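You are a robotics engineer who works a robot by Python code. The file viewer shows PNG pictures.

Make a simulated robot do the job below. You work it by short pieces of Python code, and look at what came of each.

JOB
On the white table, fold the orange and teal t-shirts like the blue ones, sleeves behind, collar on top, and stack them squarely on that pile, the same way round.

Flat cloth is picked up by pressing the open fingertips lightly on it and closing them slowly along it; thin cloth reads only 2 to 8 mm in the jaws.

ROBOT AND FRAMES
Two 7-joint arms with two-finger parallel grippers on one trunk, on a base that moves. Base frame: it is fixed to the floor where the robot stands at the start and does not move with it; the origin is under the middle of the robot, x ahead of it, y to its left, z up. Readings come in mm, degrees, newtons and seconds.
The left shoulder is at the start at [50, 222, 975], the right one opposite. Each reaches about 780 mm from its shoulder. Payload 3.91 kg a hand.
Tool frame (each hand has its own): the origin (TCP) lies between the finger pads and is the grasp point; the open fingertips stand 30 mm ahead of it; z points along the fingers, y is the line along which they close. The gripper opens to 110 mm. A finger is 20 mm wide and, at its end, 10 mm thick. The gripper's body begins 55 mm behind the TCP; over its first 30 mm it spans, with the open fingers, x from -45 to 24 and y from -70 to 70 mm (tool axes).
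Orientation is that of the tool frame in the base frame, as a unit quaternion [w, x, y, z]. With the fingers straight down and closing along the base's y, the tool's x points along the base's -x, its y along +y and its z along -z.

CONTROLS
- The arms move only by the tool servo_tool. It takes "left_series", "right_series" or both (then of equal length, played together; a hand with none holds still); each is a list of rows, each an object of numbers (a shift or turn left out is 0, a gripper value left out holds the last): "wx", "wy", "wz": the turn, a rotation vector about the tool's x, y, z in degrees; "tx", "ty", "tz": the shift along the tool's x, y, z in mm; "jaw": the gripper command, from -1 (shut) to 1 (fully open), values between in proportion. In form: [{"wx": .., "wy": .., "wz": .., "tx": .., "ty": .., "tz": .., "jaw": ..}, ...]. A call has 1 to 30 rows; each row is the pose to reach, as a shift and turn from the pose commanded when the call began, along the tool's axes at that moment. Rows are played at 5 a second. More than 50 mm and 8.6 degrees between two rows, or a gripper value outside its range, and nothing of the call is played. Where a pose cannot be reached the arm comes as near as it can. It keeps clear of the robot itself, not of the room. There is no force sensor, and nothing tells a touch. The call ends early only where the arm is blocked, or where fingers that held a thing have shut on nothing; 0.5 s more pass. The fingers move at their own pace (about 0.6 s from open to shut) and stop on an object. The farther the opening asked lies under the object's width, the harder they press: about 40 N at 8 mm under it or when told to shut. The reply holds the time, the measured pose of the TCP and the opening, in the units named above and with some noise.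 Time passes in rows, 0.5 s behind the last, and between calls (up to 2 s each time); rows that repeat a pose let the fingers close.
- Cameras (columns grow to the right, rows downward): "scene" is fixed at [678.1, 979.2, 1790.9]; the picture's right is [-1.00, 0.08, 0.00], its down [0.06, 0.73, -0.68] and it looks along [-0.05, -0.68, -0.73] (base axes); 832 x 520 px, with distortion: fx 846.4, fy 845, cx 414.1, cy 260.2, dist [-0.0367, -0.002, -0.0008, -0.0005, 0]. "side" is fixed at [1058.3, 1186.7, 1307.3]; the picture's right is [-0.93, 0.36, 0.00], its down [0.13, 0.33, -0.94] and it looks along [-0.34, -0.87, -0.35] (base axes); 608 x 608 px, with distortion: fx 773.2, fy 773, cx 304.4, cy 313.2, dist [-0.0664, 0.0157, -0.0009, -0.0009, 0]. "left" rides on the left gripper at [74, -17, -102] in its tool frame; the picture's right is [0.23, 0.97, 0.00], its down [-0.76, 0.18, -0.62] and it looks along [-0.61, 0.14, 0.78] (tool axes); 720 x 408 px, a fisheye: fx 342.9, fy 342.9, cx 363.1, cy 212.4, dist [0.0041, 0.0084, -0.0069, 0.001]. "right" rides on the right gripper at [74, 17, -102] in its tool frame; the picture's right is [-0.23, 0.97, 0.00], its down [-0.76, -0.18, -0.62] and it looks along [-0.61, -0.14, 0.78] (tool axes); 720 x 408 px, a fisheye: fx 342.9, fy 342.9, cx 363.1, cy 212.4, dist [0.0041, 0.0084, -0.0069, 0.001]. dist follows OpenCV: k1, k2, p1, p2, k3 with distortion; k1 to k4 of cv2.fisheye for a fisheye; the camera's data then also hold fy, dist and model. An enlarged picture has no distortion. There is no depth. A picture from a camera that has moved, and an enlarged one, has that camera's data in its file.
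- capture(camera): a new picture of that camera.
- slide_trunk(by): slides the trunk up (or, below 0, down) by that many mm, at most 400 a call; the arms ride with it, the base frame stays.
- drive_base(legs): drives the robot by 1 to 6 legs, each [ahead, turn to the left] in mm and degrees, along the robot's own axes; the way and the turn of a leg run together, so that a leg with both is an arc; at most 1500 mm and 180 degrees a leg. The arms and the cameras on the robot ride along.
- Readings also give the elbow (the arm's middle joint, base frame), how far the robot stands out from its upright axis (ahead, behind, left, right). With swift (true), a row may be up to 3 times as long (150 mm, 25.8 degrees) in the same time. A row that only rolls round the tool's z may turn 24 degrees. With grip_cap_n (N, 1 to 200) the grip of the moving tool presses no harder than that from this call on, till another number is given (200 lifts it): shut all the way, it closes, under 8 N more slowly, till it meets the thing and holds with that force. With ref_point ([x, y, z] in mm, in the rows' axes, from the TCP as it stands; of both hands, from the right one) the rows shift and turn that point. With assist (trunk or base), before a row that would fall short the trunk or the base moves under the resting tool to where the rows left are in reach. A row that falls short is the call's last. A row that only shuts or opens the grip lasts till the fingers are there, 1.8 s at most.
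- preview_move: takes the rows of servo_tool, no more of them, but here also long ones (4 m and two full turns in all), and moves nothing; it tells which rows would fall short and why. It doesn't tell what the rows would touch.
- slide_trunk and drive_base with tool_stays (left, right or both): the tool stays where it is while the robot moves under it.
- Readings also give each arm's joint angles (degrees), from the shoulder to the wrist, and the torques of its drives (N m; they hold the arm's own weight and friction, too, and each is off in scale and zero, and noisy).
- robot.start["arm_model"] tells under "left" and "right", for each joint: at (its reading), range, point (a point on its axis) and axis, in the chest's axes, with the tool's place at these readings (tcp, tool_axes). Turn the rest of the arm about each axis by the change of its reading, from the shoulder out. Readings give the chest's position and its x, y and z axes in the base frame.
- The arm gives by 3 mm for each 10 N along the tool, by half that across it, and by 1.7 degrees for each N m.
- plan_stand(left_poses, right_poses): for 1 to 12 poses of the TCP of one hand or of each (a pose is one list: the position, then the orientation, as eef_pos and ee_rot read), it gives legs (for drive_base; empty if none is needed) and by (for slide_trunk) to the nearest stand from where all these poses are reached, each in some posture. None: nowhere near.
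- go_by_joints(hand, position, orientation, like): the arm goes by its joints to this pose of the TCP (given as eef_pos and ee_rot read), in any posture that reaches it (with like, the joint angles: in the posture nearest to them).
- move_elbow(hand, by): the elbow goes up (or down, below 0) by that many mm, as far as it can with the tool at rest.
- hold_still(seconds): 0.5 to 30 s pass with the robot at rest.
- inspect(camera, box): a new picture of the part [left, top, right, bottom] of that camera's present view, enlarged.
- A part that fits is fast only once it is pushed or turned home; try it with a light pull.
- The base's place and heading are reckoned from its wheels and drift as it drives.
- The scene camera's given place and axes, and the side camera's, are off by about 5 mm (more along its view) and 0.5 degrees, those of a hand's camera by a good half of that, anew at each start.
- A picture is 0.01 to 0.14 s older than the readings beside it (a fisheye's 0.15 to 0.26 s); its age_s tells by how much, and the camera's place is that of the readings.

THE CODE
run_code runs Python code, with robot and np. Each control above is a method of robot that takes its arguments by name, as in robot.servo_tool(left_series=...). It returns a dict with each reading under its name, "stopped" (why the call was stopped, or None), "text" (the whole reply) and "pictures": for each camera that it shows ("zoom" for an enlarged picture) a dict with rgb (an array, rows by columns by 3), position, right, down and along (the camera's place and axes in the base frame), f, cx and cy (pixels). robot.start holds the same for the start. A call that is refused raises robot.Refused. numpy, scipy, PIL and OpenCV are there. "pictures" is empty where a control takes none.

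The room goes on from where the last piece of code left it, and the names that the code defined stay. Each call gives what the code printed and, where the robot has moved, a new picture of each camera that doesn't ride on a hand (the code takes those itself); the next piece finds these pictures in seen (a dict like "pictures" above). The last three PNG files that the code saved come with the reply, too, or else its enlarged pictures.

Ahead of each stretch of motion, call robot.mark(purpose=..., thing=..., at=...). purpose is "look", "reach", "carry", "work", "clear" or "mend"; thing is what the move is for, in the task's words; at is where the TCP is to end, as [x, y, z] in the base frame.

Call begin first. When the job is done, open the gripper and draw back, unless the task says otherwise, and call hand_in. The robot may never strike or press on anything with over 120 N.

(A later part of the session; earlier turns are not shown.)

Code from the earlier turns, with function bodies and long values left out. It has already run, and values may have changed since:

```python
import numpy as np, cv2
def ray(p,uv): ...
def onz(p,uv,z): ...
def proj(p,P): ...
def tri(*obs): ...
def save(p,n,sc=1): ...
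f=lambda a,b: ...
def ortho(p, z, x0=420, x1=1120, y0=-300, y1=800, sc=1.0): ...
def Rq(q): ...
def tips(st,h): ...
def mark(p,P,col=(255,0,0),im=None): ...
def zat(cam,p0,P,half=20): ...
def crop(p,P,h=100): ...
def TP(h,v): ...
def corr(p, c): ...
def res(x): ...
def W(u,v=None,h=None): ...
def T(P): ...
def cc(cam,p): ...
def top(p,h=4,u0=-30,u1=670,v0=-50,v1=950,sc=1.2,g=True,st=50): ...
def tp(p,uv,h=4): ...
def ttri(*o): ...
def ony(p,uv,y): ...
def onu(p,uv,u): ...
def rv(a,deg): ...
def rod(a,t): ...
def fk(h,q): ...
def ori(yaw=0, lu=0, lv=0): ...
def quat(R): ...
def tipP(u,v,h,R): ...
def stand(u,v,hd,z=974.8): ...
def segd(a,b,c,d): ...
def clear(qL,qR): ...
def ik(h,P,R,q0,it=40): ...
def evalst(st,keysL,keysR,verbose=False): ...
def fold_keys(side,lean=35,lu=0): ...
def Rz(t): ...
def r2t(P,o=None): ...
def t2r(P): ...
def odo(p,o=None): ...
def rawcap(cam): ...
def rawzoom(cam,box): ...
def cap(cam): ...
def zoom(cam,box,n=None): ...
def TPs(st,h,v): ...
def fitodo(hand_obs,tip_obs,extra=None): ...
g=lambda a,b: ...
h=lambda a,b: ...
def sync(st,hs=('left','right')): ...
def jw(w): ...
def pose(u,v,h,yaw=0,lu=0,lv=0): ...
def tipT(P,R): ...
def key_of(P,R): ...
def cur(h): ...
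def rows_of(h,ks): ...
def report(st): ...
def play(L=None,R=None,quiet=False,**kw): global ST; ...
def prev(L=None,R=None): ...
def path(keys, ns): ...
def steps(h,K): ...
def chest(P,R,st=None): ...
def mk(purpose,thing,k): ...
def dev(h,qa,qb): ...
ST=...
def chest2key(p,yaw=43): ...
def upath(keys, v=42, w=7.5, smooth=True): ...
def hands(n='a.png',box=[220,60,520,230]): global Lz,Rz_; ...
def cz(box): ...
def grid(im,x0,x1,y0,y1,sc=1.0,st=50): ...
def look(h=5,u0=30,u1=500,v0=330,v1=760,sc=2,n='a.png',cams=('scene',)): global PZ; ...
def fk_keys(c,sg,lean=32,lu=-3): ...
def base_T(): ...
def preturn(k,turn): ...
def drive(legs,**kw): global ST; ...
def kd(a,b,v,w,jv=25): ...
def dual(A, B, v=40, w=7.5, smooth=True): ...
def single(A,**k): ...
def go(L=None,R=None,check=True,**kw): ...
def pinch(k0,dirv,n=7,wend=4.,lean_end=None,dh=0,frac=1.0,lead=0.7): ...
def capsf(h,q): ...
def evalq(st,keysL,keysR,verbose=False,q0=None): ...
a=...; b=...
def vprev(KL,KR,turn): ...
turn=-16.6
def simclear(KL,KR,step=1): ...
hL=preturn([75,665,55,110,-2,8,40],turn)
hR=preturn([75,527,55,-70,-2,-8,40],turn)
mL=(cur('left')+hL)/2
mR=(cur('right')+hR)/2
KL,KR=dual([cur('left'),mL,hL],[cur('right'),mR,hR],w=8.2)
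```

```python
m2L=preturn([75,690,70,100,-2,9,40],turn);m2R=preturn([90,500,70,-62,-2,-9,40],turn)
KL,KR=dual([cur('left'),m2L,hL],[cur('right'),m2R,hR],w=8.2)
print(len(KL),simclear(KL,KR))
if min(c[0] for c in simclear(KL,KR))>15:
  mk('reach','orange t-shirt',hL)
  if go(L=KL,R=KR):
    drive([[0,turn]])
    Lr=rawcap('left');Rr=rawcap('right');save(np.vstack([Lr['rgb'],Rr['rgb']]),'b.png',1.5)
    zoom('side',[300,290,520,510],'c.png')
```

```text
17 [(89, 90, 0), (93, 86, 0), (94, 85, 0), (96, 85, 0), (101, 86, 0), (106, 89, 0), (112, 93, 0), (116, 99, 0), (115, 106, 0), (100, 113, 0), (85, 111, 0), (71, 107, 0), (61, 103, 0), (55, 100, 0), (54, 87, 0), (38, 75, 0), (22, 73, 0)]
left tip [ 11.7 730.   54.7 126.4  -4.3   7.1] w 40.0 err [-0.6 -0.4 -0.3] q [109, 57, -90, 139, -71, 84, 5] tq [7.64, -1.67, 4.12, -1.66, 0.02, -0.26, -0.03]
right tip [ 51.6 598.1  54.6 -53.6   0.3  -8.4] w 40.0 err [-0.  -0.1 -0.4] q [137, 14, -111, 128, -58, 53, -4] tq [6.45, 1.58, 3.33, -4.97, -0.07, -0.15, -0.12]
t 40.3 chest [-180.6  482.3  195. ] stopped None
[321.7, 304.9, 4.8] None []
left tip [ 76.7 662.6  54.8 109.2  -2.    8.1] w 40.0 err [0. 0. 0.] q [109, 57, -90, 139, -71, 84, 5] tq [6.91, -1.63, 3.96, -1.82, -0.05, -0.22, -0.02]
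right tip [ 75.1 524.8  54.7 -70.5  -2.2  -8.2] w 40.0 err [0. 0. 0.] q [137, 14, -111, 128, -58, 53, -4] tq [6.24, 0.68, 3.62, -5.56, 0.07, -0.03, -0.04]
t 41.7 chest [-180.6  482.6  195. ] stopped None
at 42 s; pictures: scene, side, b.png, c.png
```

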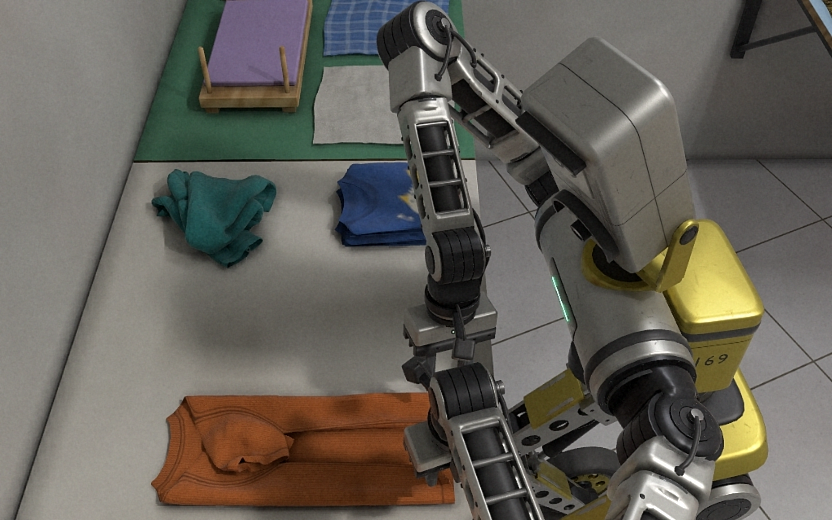

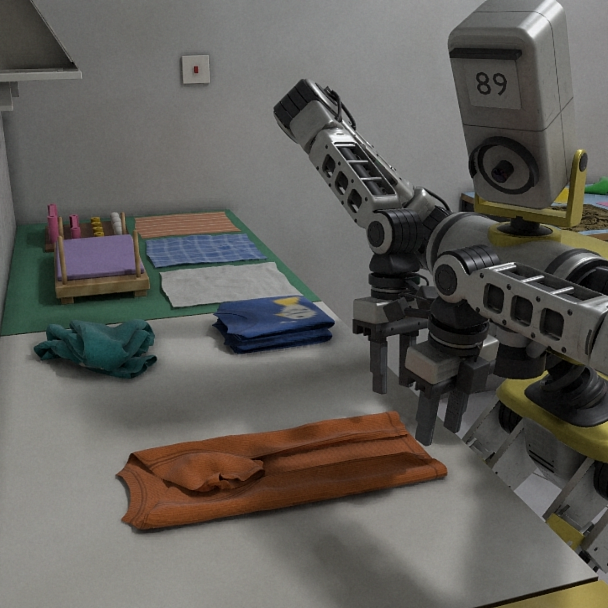

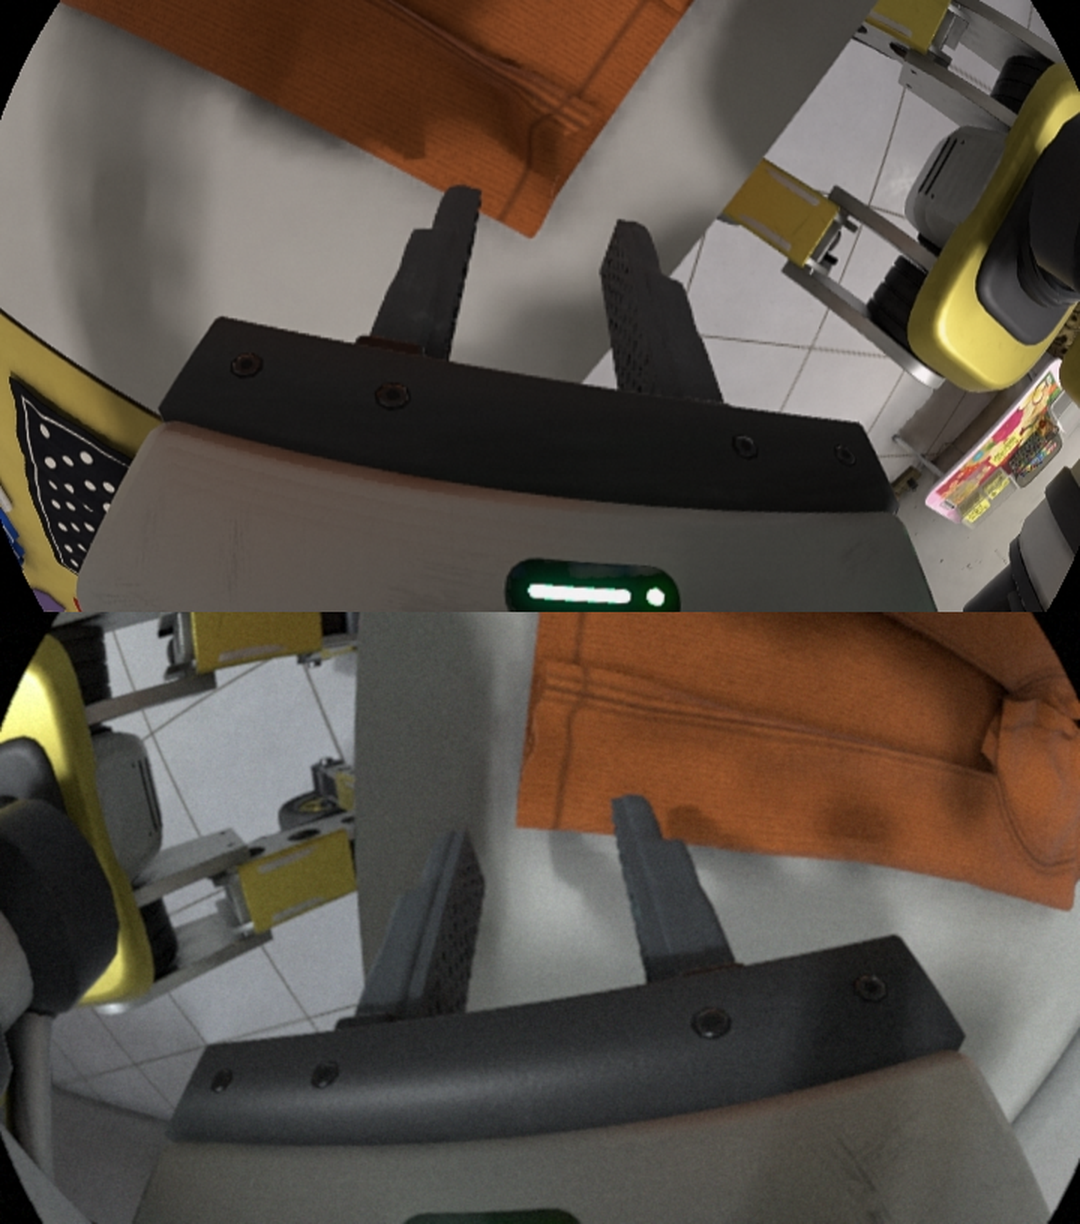

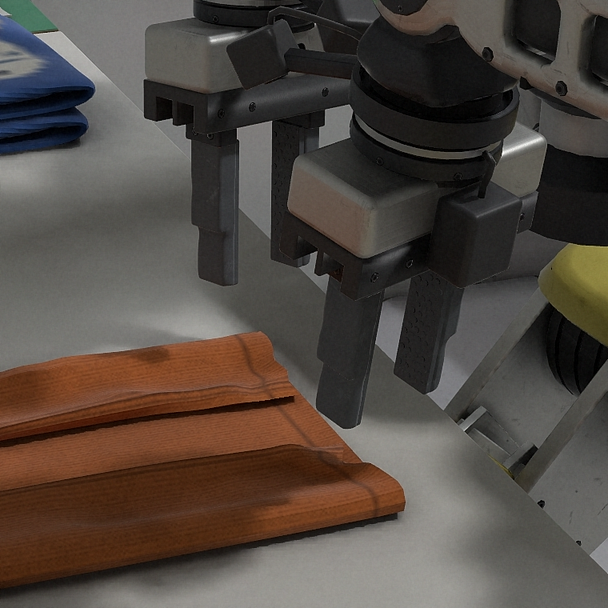

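```python
def edge_res(p,uvs):
    return lambda o:[tp(odo(p,o),uv,1)[0][0]/1.0 for uv in uvs]
e1=edge_res(Lr,[f(865,20),f(720,218),f(600,362)]);e2=edge_res(Rr,[g(358,640),g(355,800),g(363,980)])
ODO=fitodo([(Lr,W(65,681,7),f(533,238),.005),(Rr,W(66,510,8),g(517,826),.008),(Rr,W(440,514,10),g(1072,909),.008)],[],lambda o:e1(o)+e2(o))
print(cur('left'),cur('right'),base_T())
Lp=cap('left');Rp=cap('right')
save(np.hstack([top(Lp,h=7,u0=0,u1=200,v0=550,v1=750,sc=2.5,st=10),top(Rp,h=7,u0=0,u1=200,v0=430,v1=630,sc=2.5,st=10)]),'a.png')
look(h=7,n='b.png',v0=450,v1=720)
```

```text
odo [ 4.2 -5.4] -0.93 [-1.7  0.1 -0.2  0.9 -1.3 -0.  -1.  -1.1  1.   1.4  1.2 -0.4]
[ 74.  661.   54.8 109.4  -2.    8.1  40. ] [ 72.8 523.2  54.7 -70.3  -2.1  -8.2  40. ] (array([-182.9,  480.2,  195. ]), np.float64(7.656762887211598))
at 42 s; pictures: a.png, b.png
```

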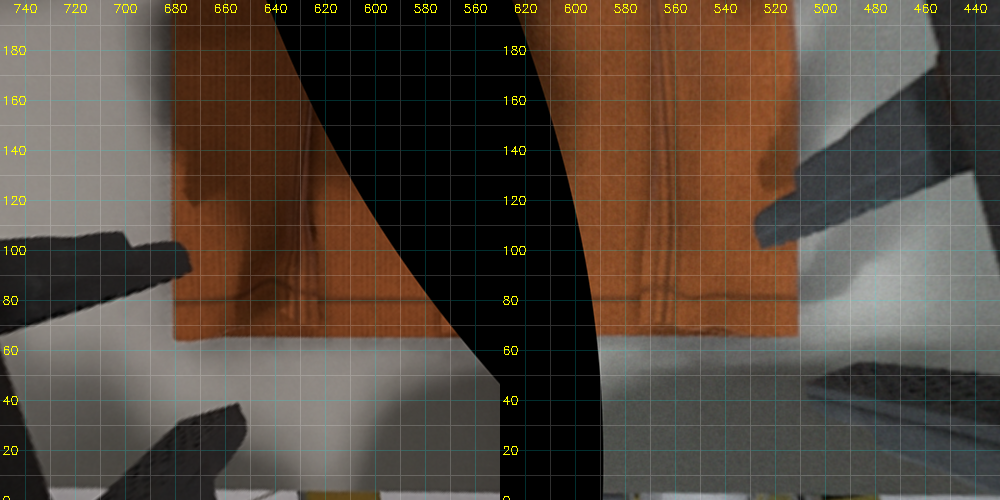

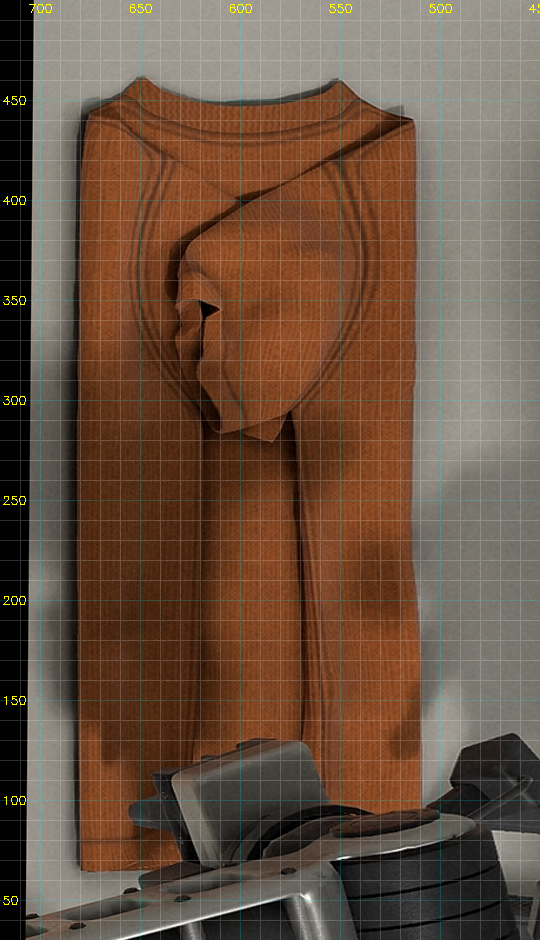

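```python
dv_=np.array([0.94,0.34])
kL=np.array([74,657,2.3,110,-5.5,7,40.]);kR=np.array([74,522,2.3,-70,-2,-9,40.])
a,b=dual([cur('left'),kL],[cur('right'),kR],v=18)
pL=pinch(kL,dv_,7,wend=5,lean_end=(-3,8),dh=-1);pR=pinch(kR,dv_,7,wend=5,lean_end=(0,-8.5),dh=-1)
print(simclear(np.vstack([a,pL]),np.vstack([b,pR])))
mk('reach','orange t-shirt',kL)
if go(L=a,R=b):
    hands('a.png')
    mk('work','orange t-shirt',pL[-1])
    go(L=pL,R=pR)
    hands('b.png');zoom('side',[300,350,520,510],'c.png')
```

```text
[(21, 75, 0), (21, 80, 2), (22, 85, 6), (22, 84, 8), (20, 89, 5), (18, 93, 3), (15, 98, 0), (15, 102, 0), (15, 104, 0), (15, 106, 0), (15, 109, 0), (15, 109, 0)]
left tip [ 75.2 656.7   4.5 110.2  -5.7   7. ] w 40.0 err [ 1.1 -0.3  2.2] q [102, 56, -95, 144, -86, 80, 11] tq [6.21, -1.33, 2.66, -0.55, 0.11, -0.11, 0.05]
right tip [ 73.7 521.4   4.9 -69.8  -1.9  -9. ] w 40.0 err [-0.3 -0.6  2.6] q [134, 10, -118, 131, -69, 44, 2] tq [5.52, 0.56, 2.63, -3.25, 0.15, -0.15, -0.06]
t 43.0 chest [-183.2  479.9  195.3] stopped None
left tip [ 89.6 662.2   5.2 109.9  -3.3   7.7] w 4.5 err [-1.  -0.9  3.9] q [101, 56, -95, 139, -84, 80, 5] tq [5.0, -1.15, 1.69, -1.45, -0.51, 0.04, -0.04]
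right tip [ 89.4 527.9   4.7 -69.8  -0.2  -8.7] w 4.2 err [-1.1 -0.2  3.4] q [130, 11, -118, 126, -66, 47, -4] tq [5.45, 0.57, 1.49, -3.59, -0.06, 0.37, -0.13]
t 44.7 chest [-183.7  479.8  195. ] stopped None
at 45 s; pictures: scene, side, a.png, b.png, c.png
```

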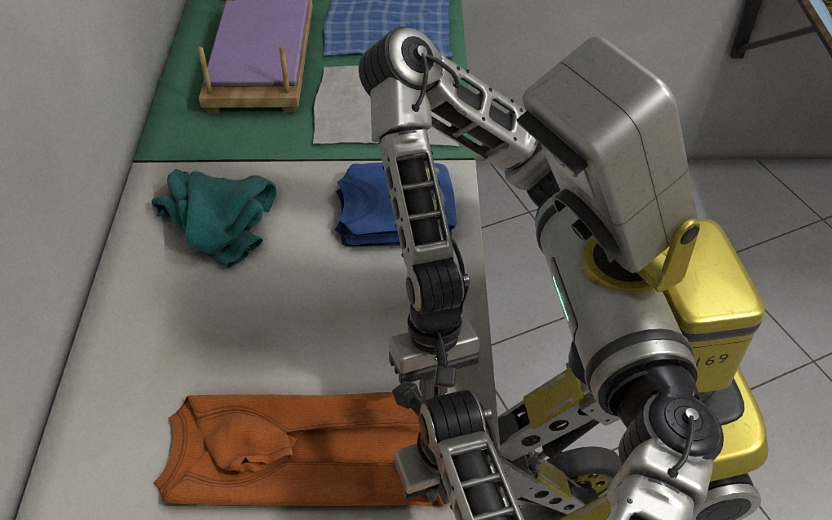

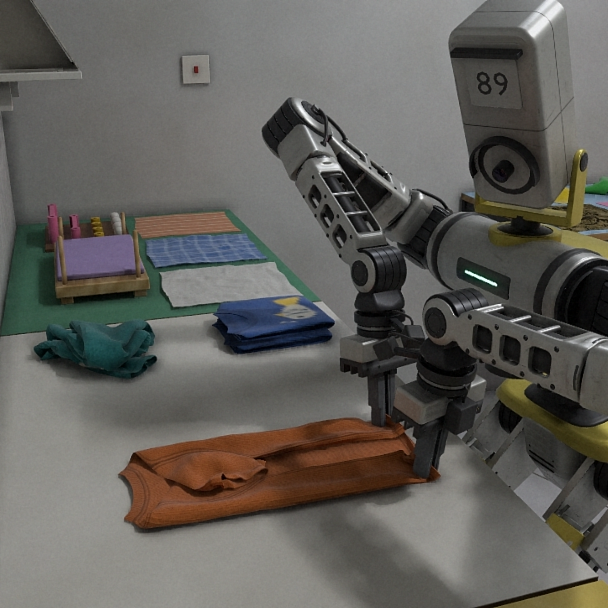

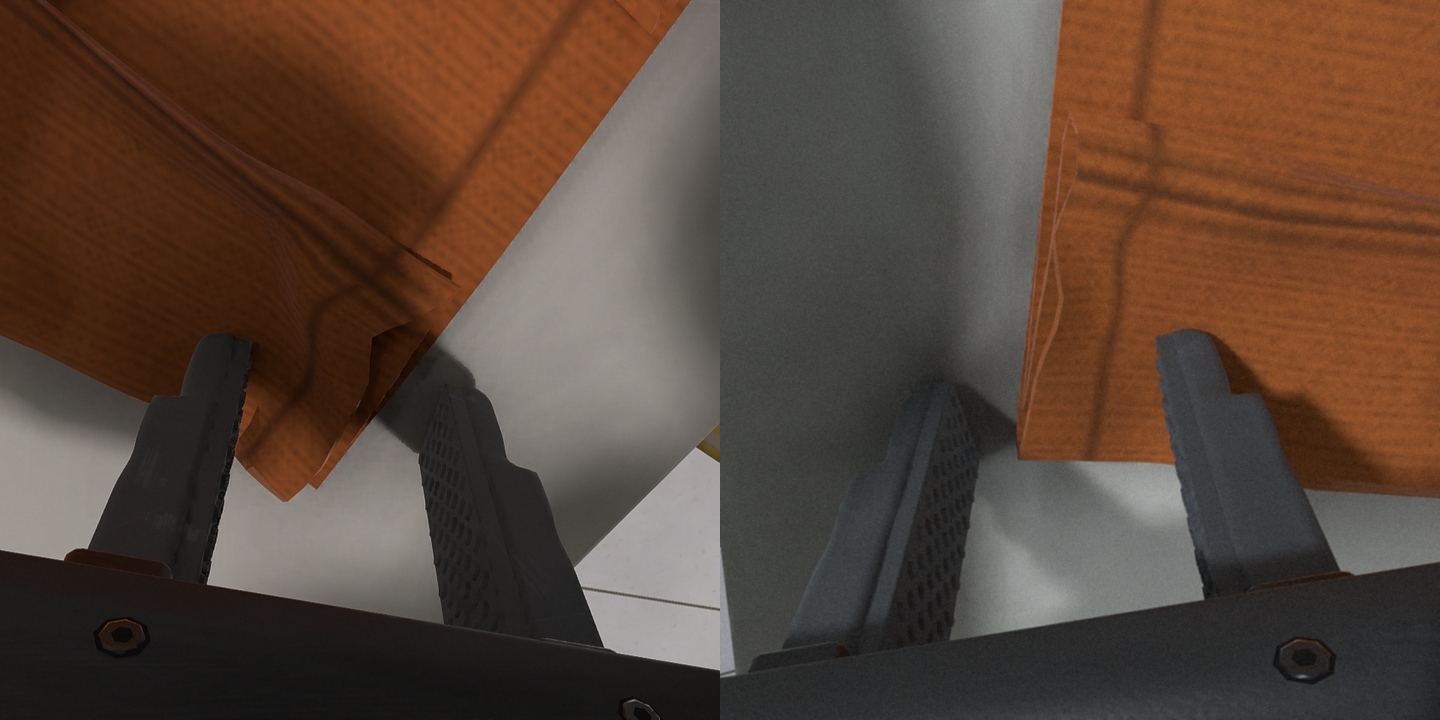

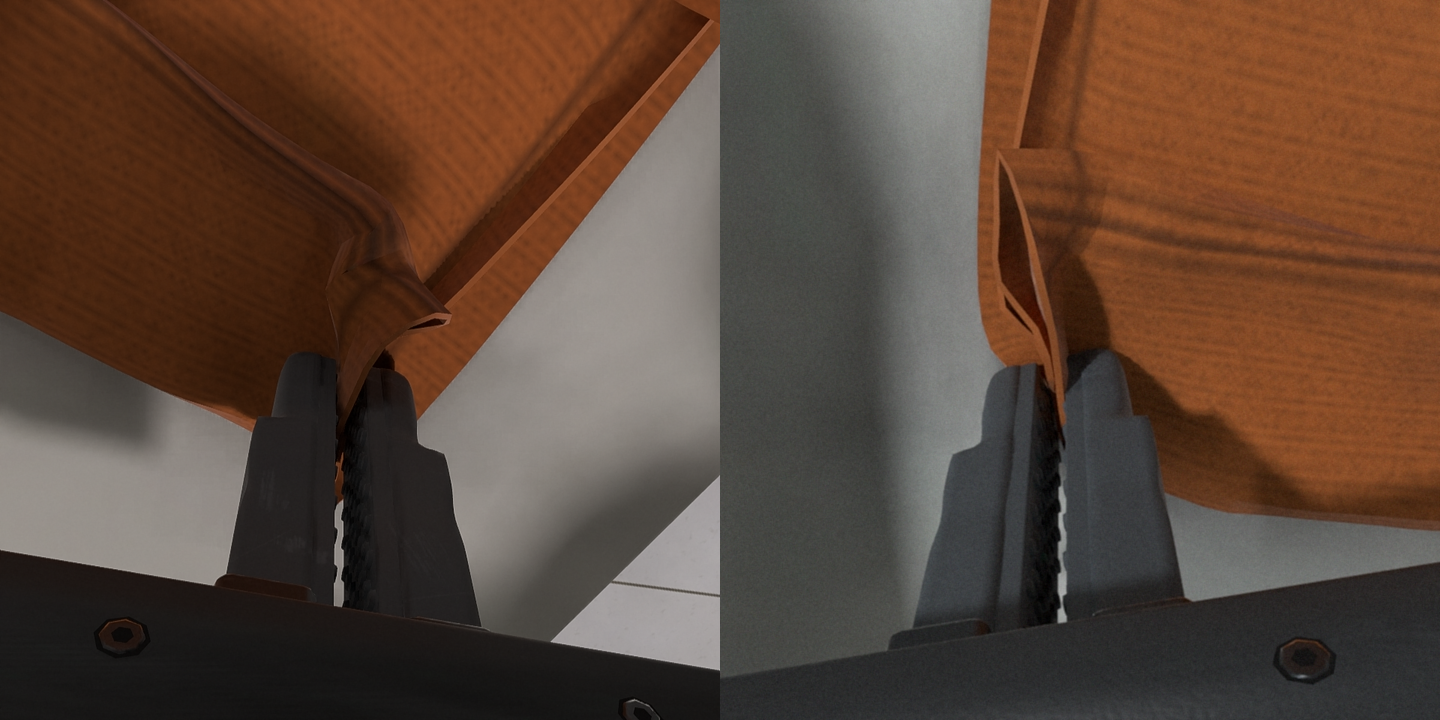

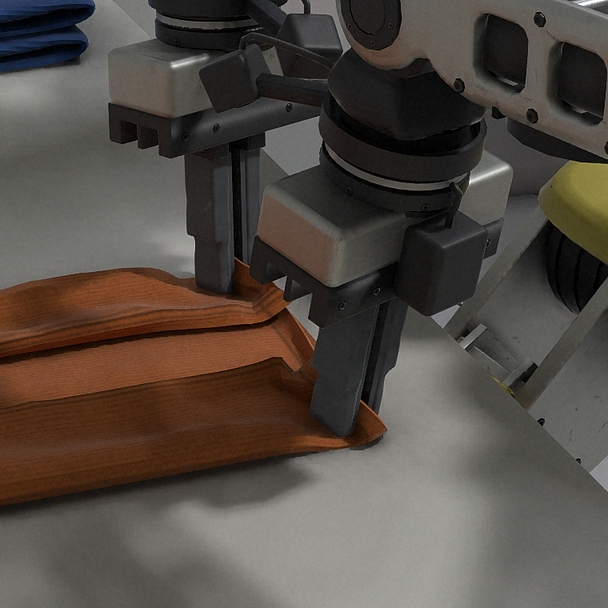

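```python
def kk(u,h_,lu,w=0,c=595.5,d=67.5): return [u,c+d,h_,110,lu,8,w],[u,c-d,h_,-70,lu,-8.5,w]
seq=[kk(72,20,5),kk(50,34,11),kk(88,104,10),kk(200,148,8),kk(303,110,10),kk(360,38,13)]
KL,KR=dual([cur('left')]+[a for a,b in seq],[cur('right')]+[b for a,b in seq],v=[12,14,28,32,32,24])
print(len(KL),simclear(KL,KR,2))
mk('work','orange t-shirt',KR[-1])
if go(L=KL,R=KR):
    hands('b.png',box=[120,0,620,280]);look(h=10,cams=('scene','side'),sc=2,u0=130,u1=480,v0=430,v1=750)
    zoom('side',[100,390,360,560],'c.png')
```

```text
19 [(18, 105, 0), (21, 89, 0), (21, 82, 0), (21, 108, 0), (21, 164, 0), (21, 204, 0), (21, 201, 0), (21, 196, 0), (21, 191, 0), (21, 187, 0)]
left tip [359.6 662.9  37.2 110.   13.3   7.9] w 4.2 err [-0.3 -0.2 -0.8] q [97, 6, -95, 30, -71, 104, -51] tq [16.1, -0.22, 2.59, -0.55, 0.12, -0.01, 0.06]
right tip [360.5 527.7  38.  -70.2  13.   -8.7] w 3.8 err [ 0.4 -0.4 -0. ] q [103, 2, -110, 40, -52, 92, -68] tq [11.84, 0.36, 3.29, -3.17, 0.2, 0.02, 0.07]
t 48.9 chest [-183.   480.   194.4] stopped None
at 51 s; pictures: scene, side, b.png, a.png, c.png
```

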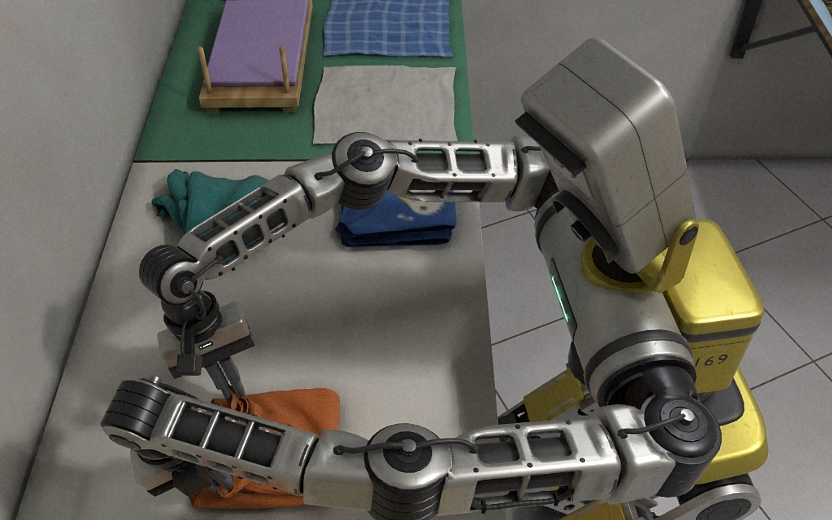

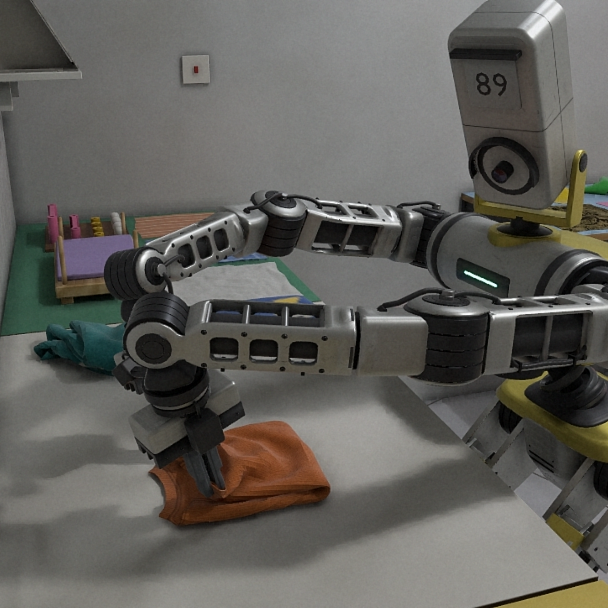

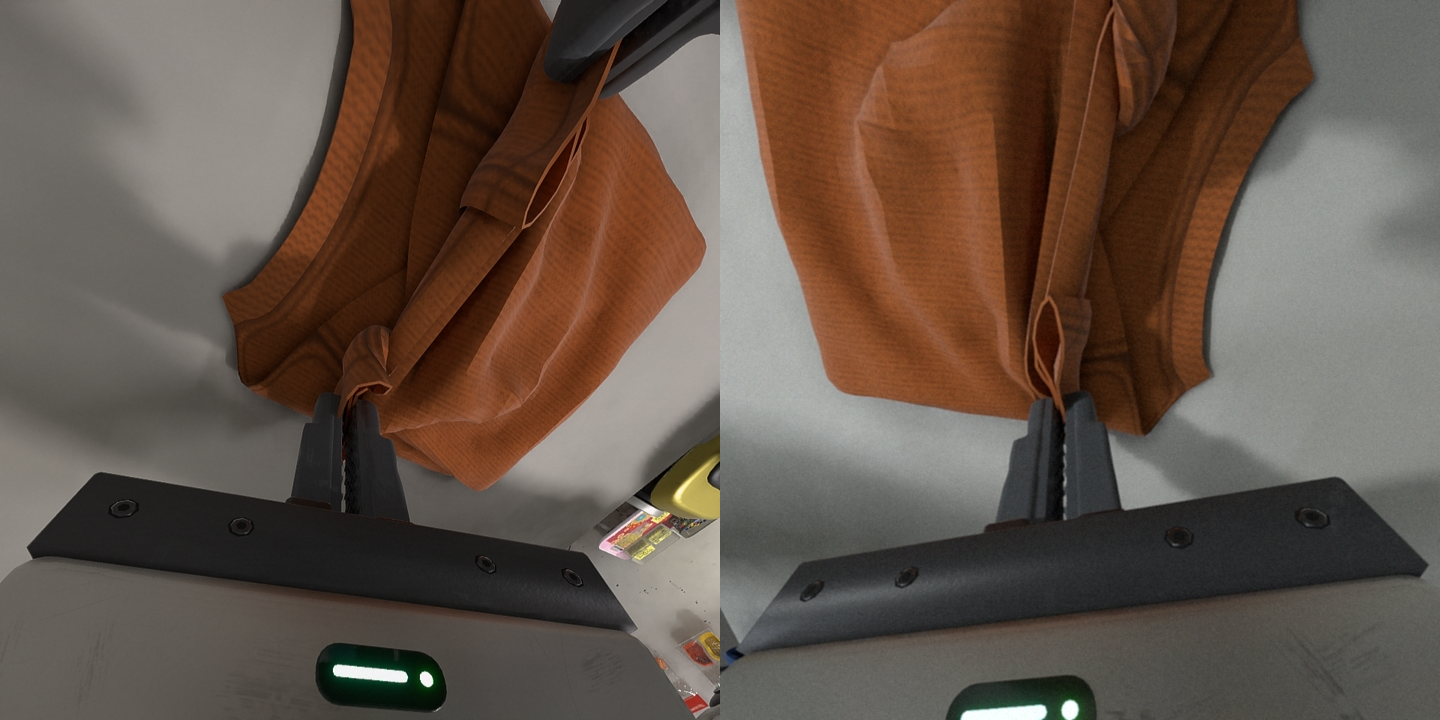

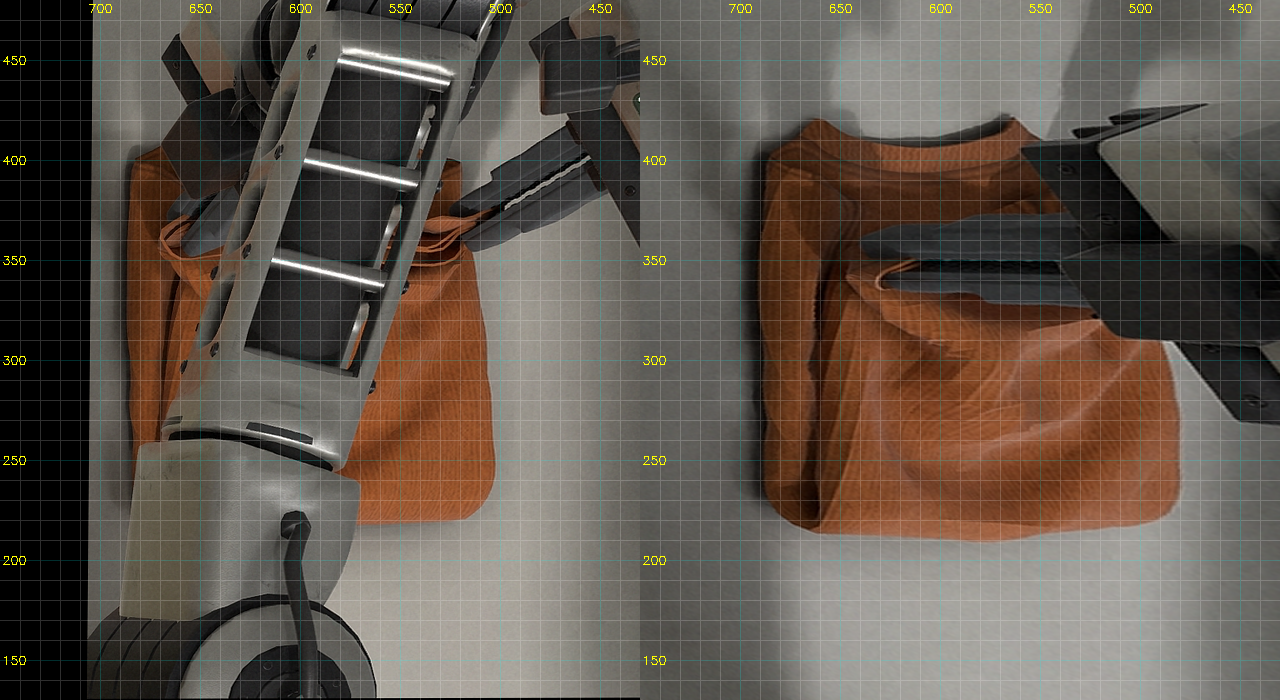

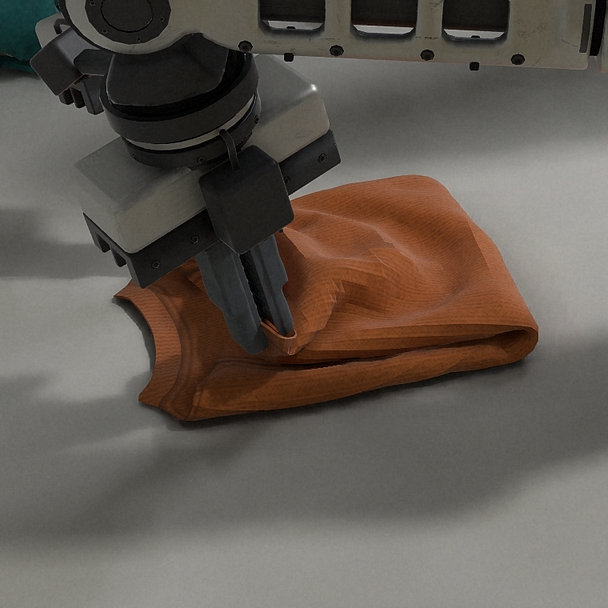

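```python
c_=599.5
seq=[kk(371,27,11,c=c_),kk(376,21,10,c=c_)]
KL,KR=dual([cur('left')]+[a for a,b in seq],[cur('right')]+[b for a,b in seq],v=10)
seq=[kk(379,21,9,12,c=c_+1),kk(385,23,7,22,c=c_+3),kk(395,30,4,26,c=c_+3),kk(402,42,2,30,c=c_+3),kk(402,58,0,36,c=c_+2,d=72),kk(392,72,-2,46,c=c_,d=82)]
KL=np.vstack([KL,[a for a,b in seq]]);KR=np.vstack([KR,[b for a,b in seq]])
mk('work','orange t-shirt',KR[4])
if go(L=KL,R=KR):
    hands('b.png',box=[120,0,620,280]);look(h=12,cams=('scene','side'),sc=2,u0=130,u1=480,v0=430,v1=750)
    zoom('side',[130,400,350,560],'c.png')
```

```text
left tip [391.8 681.8  72.  110.1  -2.2   8.2] w 46.4 err [-0.3  0.3  0. ] q [101, 16, -94, 46, -75, 92, -46] tq [15.24, -0.8, 3.89, -1.24, 0.14, -0.15, 0.0]
right tip [391.5 517.3  71.6 -70.   -1.9  -8.5] w 46.1 err [-0.5 -0.2 -0.4] q [111, 7, -114, 52, -56, 80, -63] tq [11.68, 0.88, 3.53, -3.98, 0.04, -0.17, 0.01]
t 53.2 chest [-183.   480.1  194.8] stopped None
at 53 s; pictures: scene, side, b.png, a.png, c.png
```

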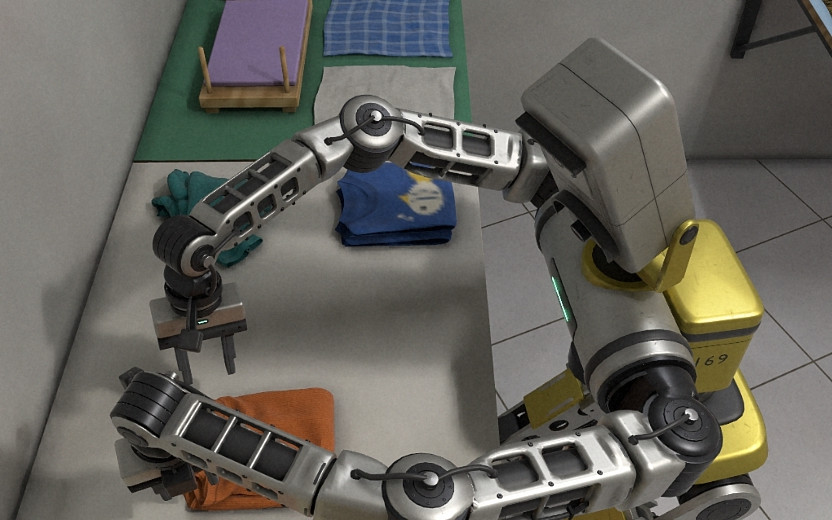

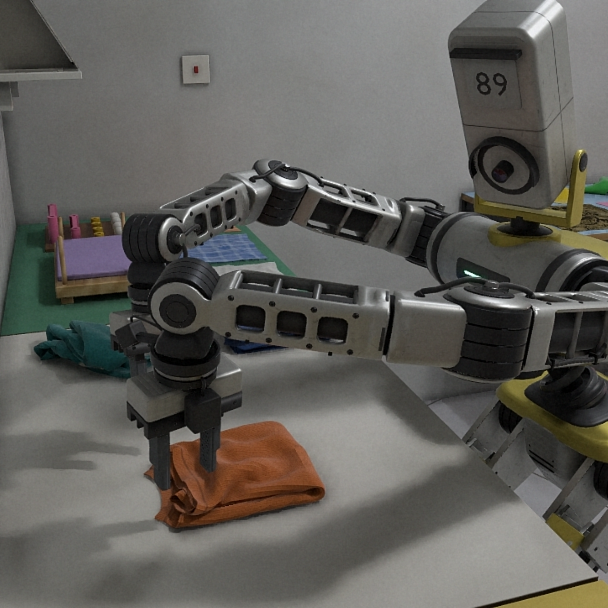

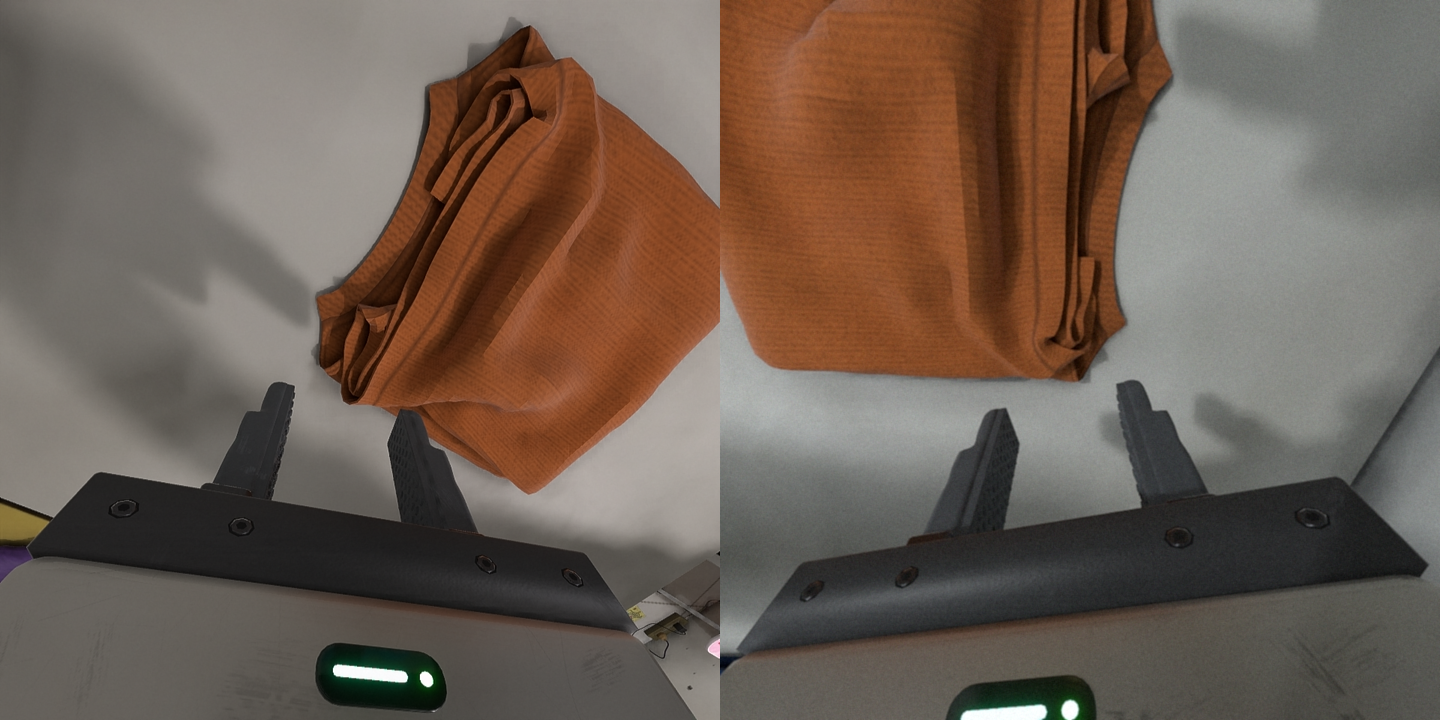

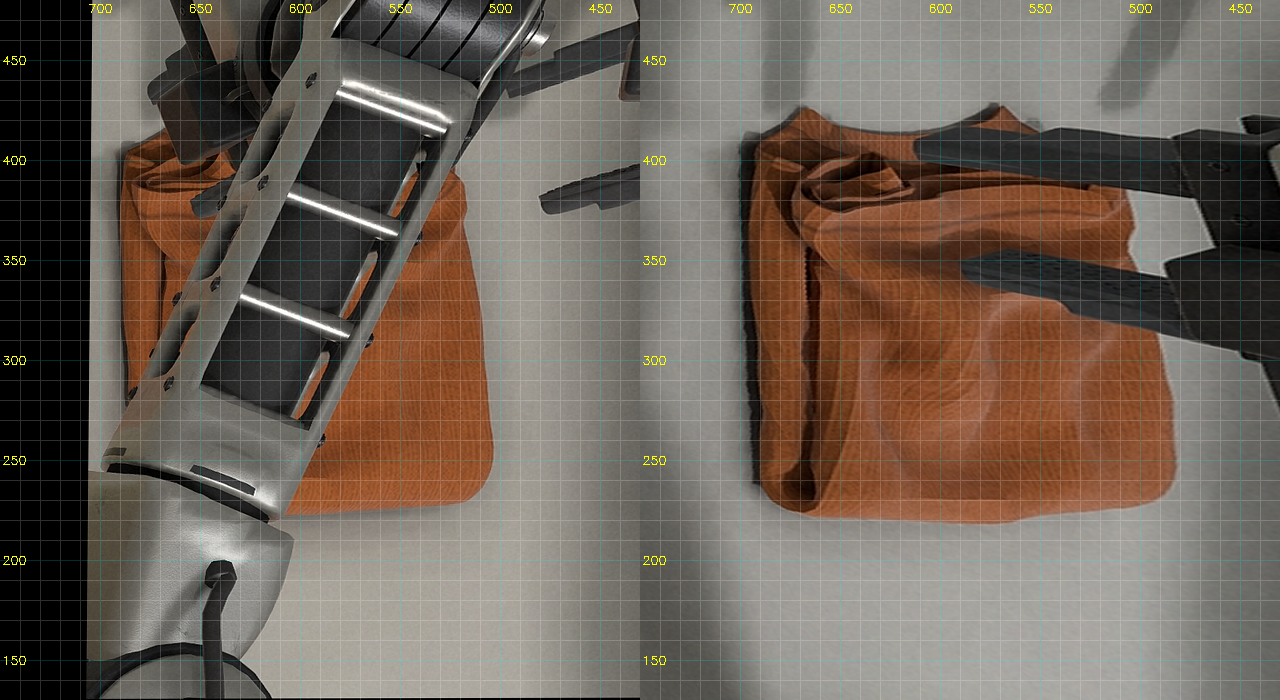

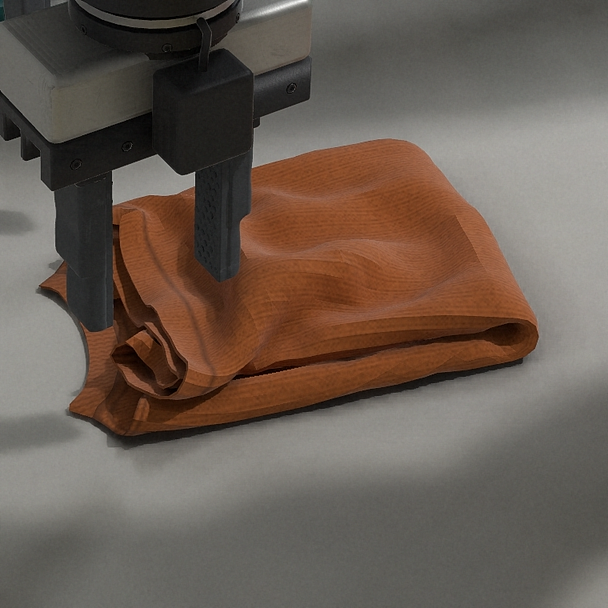

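```python
kR=np.array([315,601,45,0,0,0,104.]);kL=np.array([270,800,110,100,0,4,50.])
KL,KR=dual([cur('left'),[340,780,100,105,0,6,48],kL,kL],[cur('right'),[350,560,75,-35,0,-4,80],kR,[315,601,8.5,0,0,0,104]],v=[40,40,14],w=8.2)
print(len(KL),simclear(KL,KR,2))
mk('reach','orange t-shirt',KR[-1])
if go(L=KL,R=KR):
    Rz_=zoom('right',[120,0,620,280],'b.png');look(h=12,cams=('scene','side'),sc=2,u0=130,u1=480,v0=430,v1=750)
    zoom('side',[130,400,350,560],'c.png')
```

```text
13 [(53, 192, 0), (87, 189, 0), (104, 187, 0), (92, 184, 0), (80, 180, 0), (72, 180, 0), (73, 180, 0)]
left tip [269.  799.8 109.9 100.1  -0.2   4.2] w 49.3 err [-1.1 -0.1 -0.1] q [110, 47, -94, 83, -74, 99, -50] tq [11.32, -3.11, 5.3, -1.39, 0.08, -0.14, 0.02]
right tip [314.8 600.8  10.7  -0.    0.    0. ] w 104.0 err [-0.2 -0.2  2.2] q [105, -6, -110, 55, -65, 82, -116] tq [9.55, 0.72, 3.4, -2.93, 0.05, -0.13, 0.07]
t 56.2 chest [-183.1  480.   195.1] stopped None
at 58 s; pictures: scene, side, b.png, a.png, c.png
```

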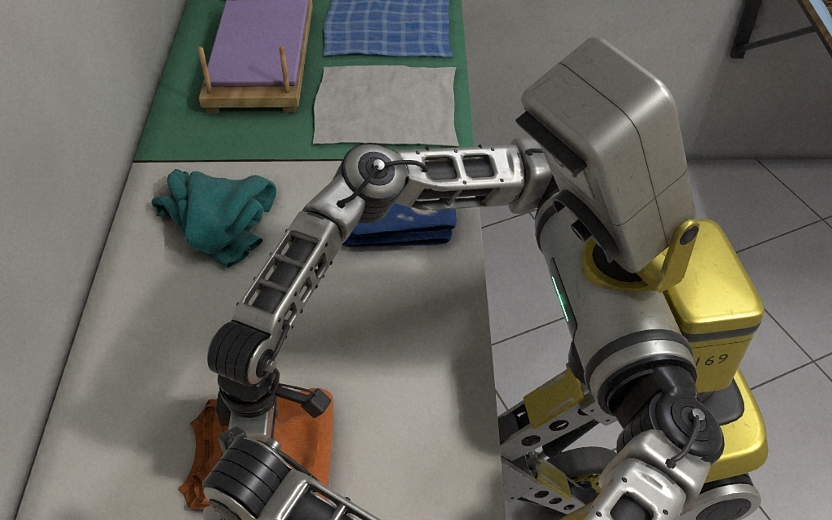

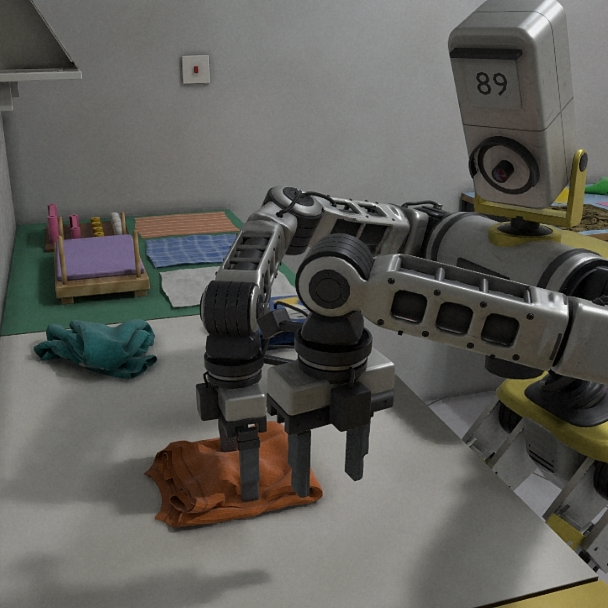

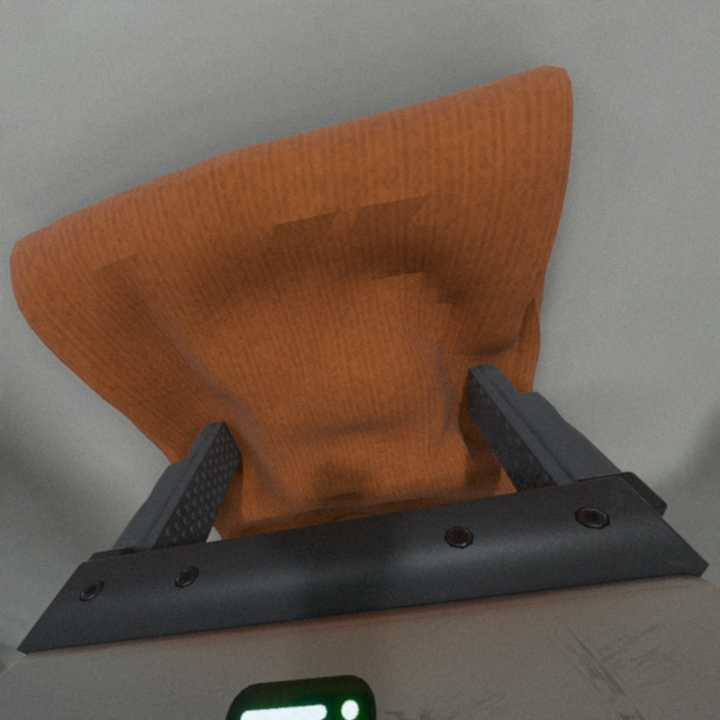

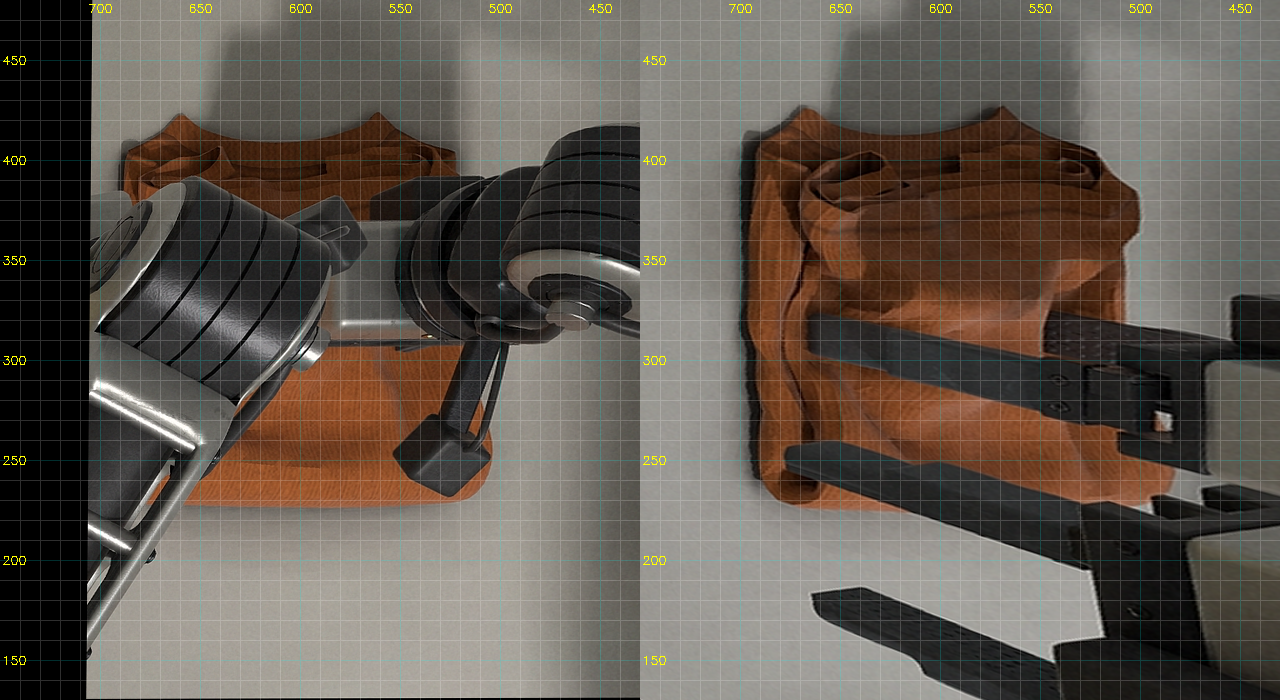

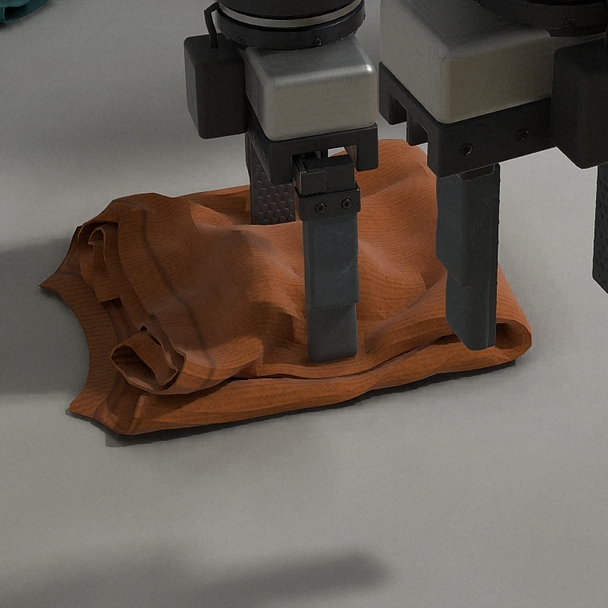

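```python
Rz0=zoom('right',[100,0,660,330])
S_a=np.array([315,601,9,0,0,0,104.]);S_b=np.array([215,470,9,-178,0,0,104.])
K=single([cur('right'),S_a+(S_b-S_a)*0.14],v=12,w=5.5)
mk('work','orange t-shirt',S_b)
if go(R=K):
    Rz_=zoom('right',[100,0,660,330]);save(np.hstack([Rz0['rgb'],Rz_['rgb']]),'b.png');look(h=8,cams=('scene','side'),sc=2,u0=130,u1=480,v0=430,v1=750)
    zoom('side',[130,400,350,560],'c.png')
```

```text
left tip [269.2 799.7 109.9 100.1  -0.2   4.2] w 49.3 err [-0.9 -0.2 -0.1] q [110, 47, -94, 83, -74, 99, -50] tq [11.93, -2.68, 5.41, -1.28, 0.07, -0.11, 0.04]
right tip [301.5 583.1  10.6 -24.5   0.1  -0.1] w 104.0 err [0.5 0.3 1.6] q [108, -1, -112, 65, -64, 78, -88] tq [9.77, 0.96, 2.99, -2.84, 0.14, 0.12, 0.08]
t 59.9 chest [-183.  480.  195.] stopped None
at 61 s; pictures: scene, side, b.png, a.png, c.png
```

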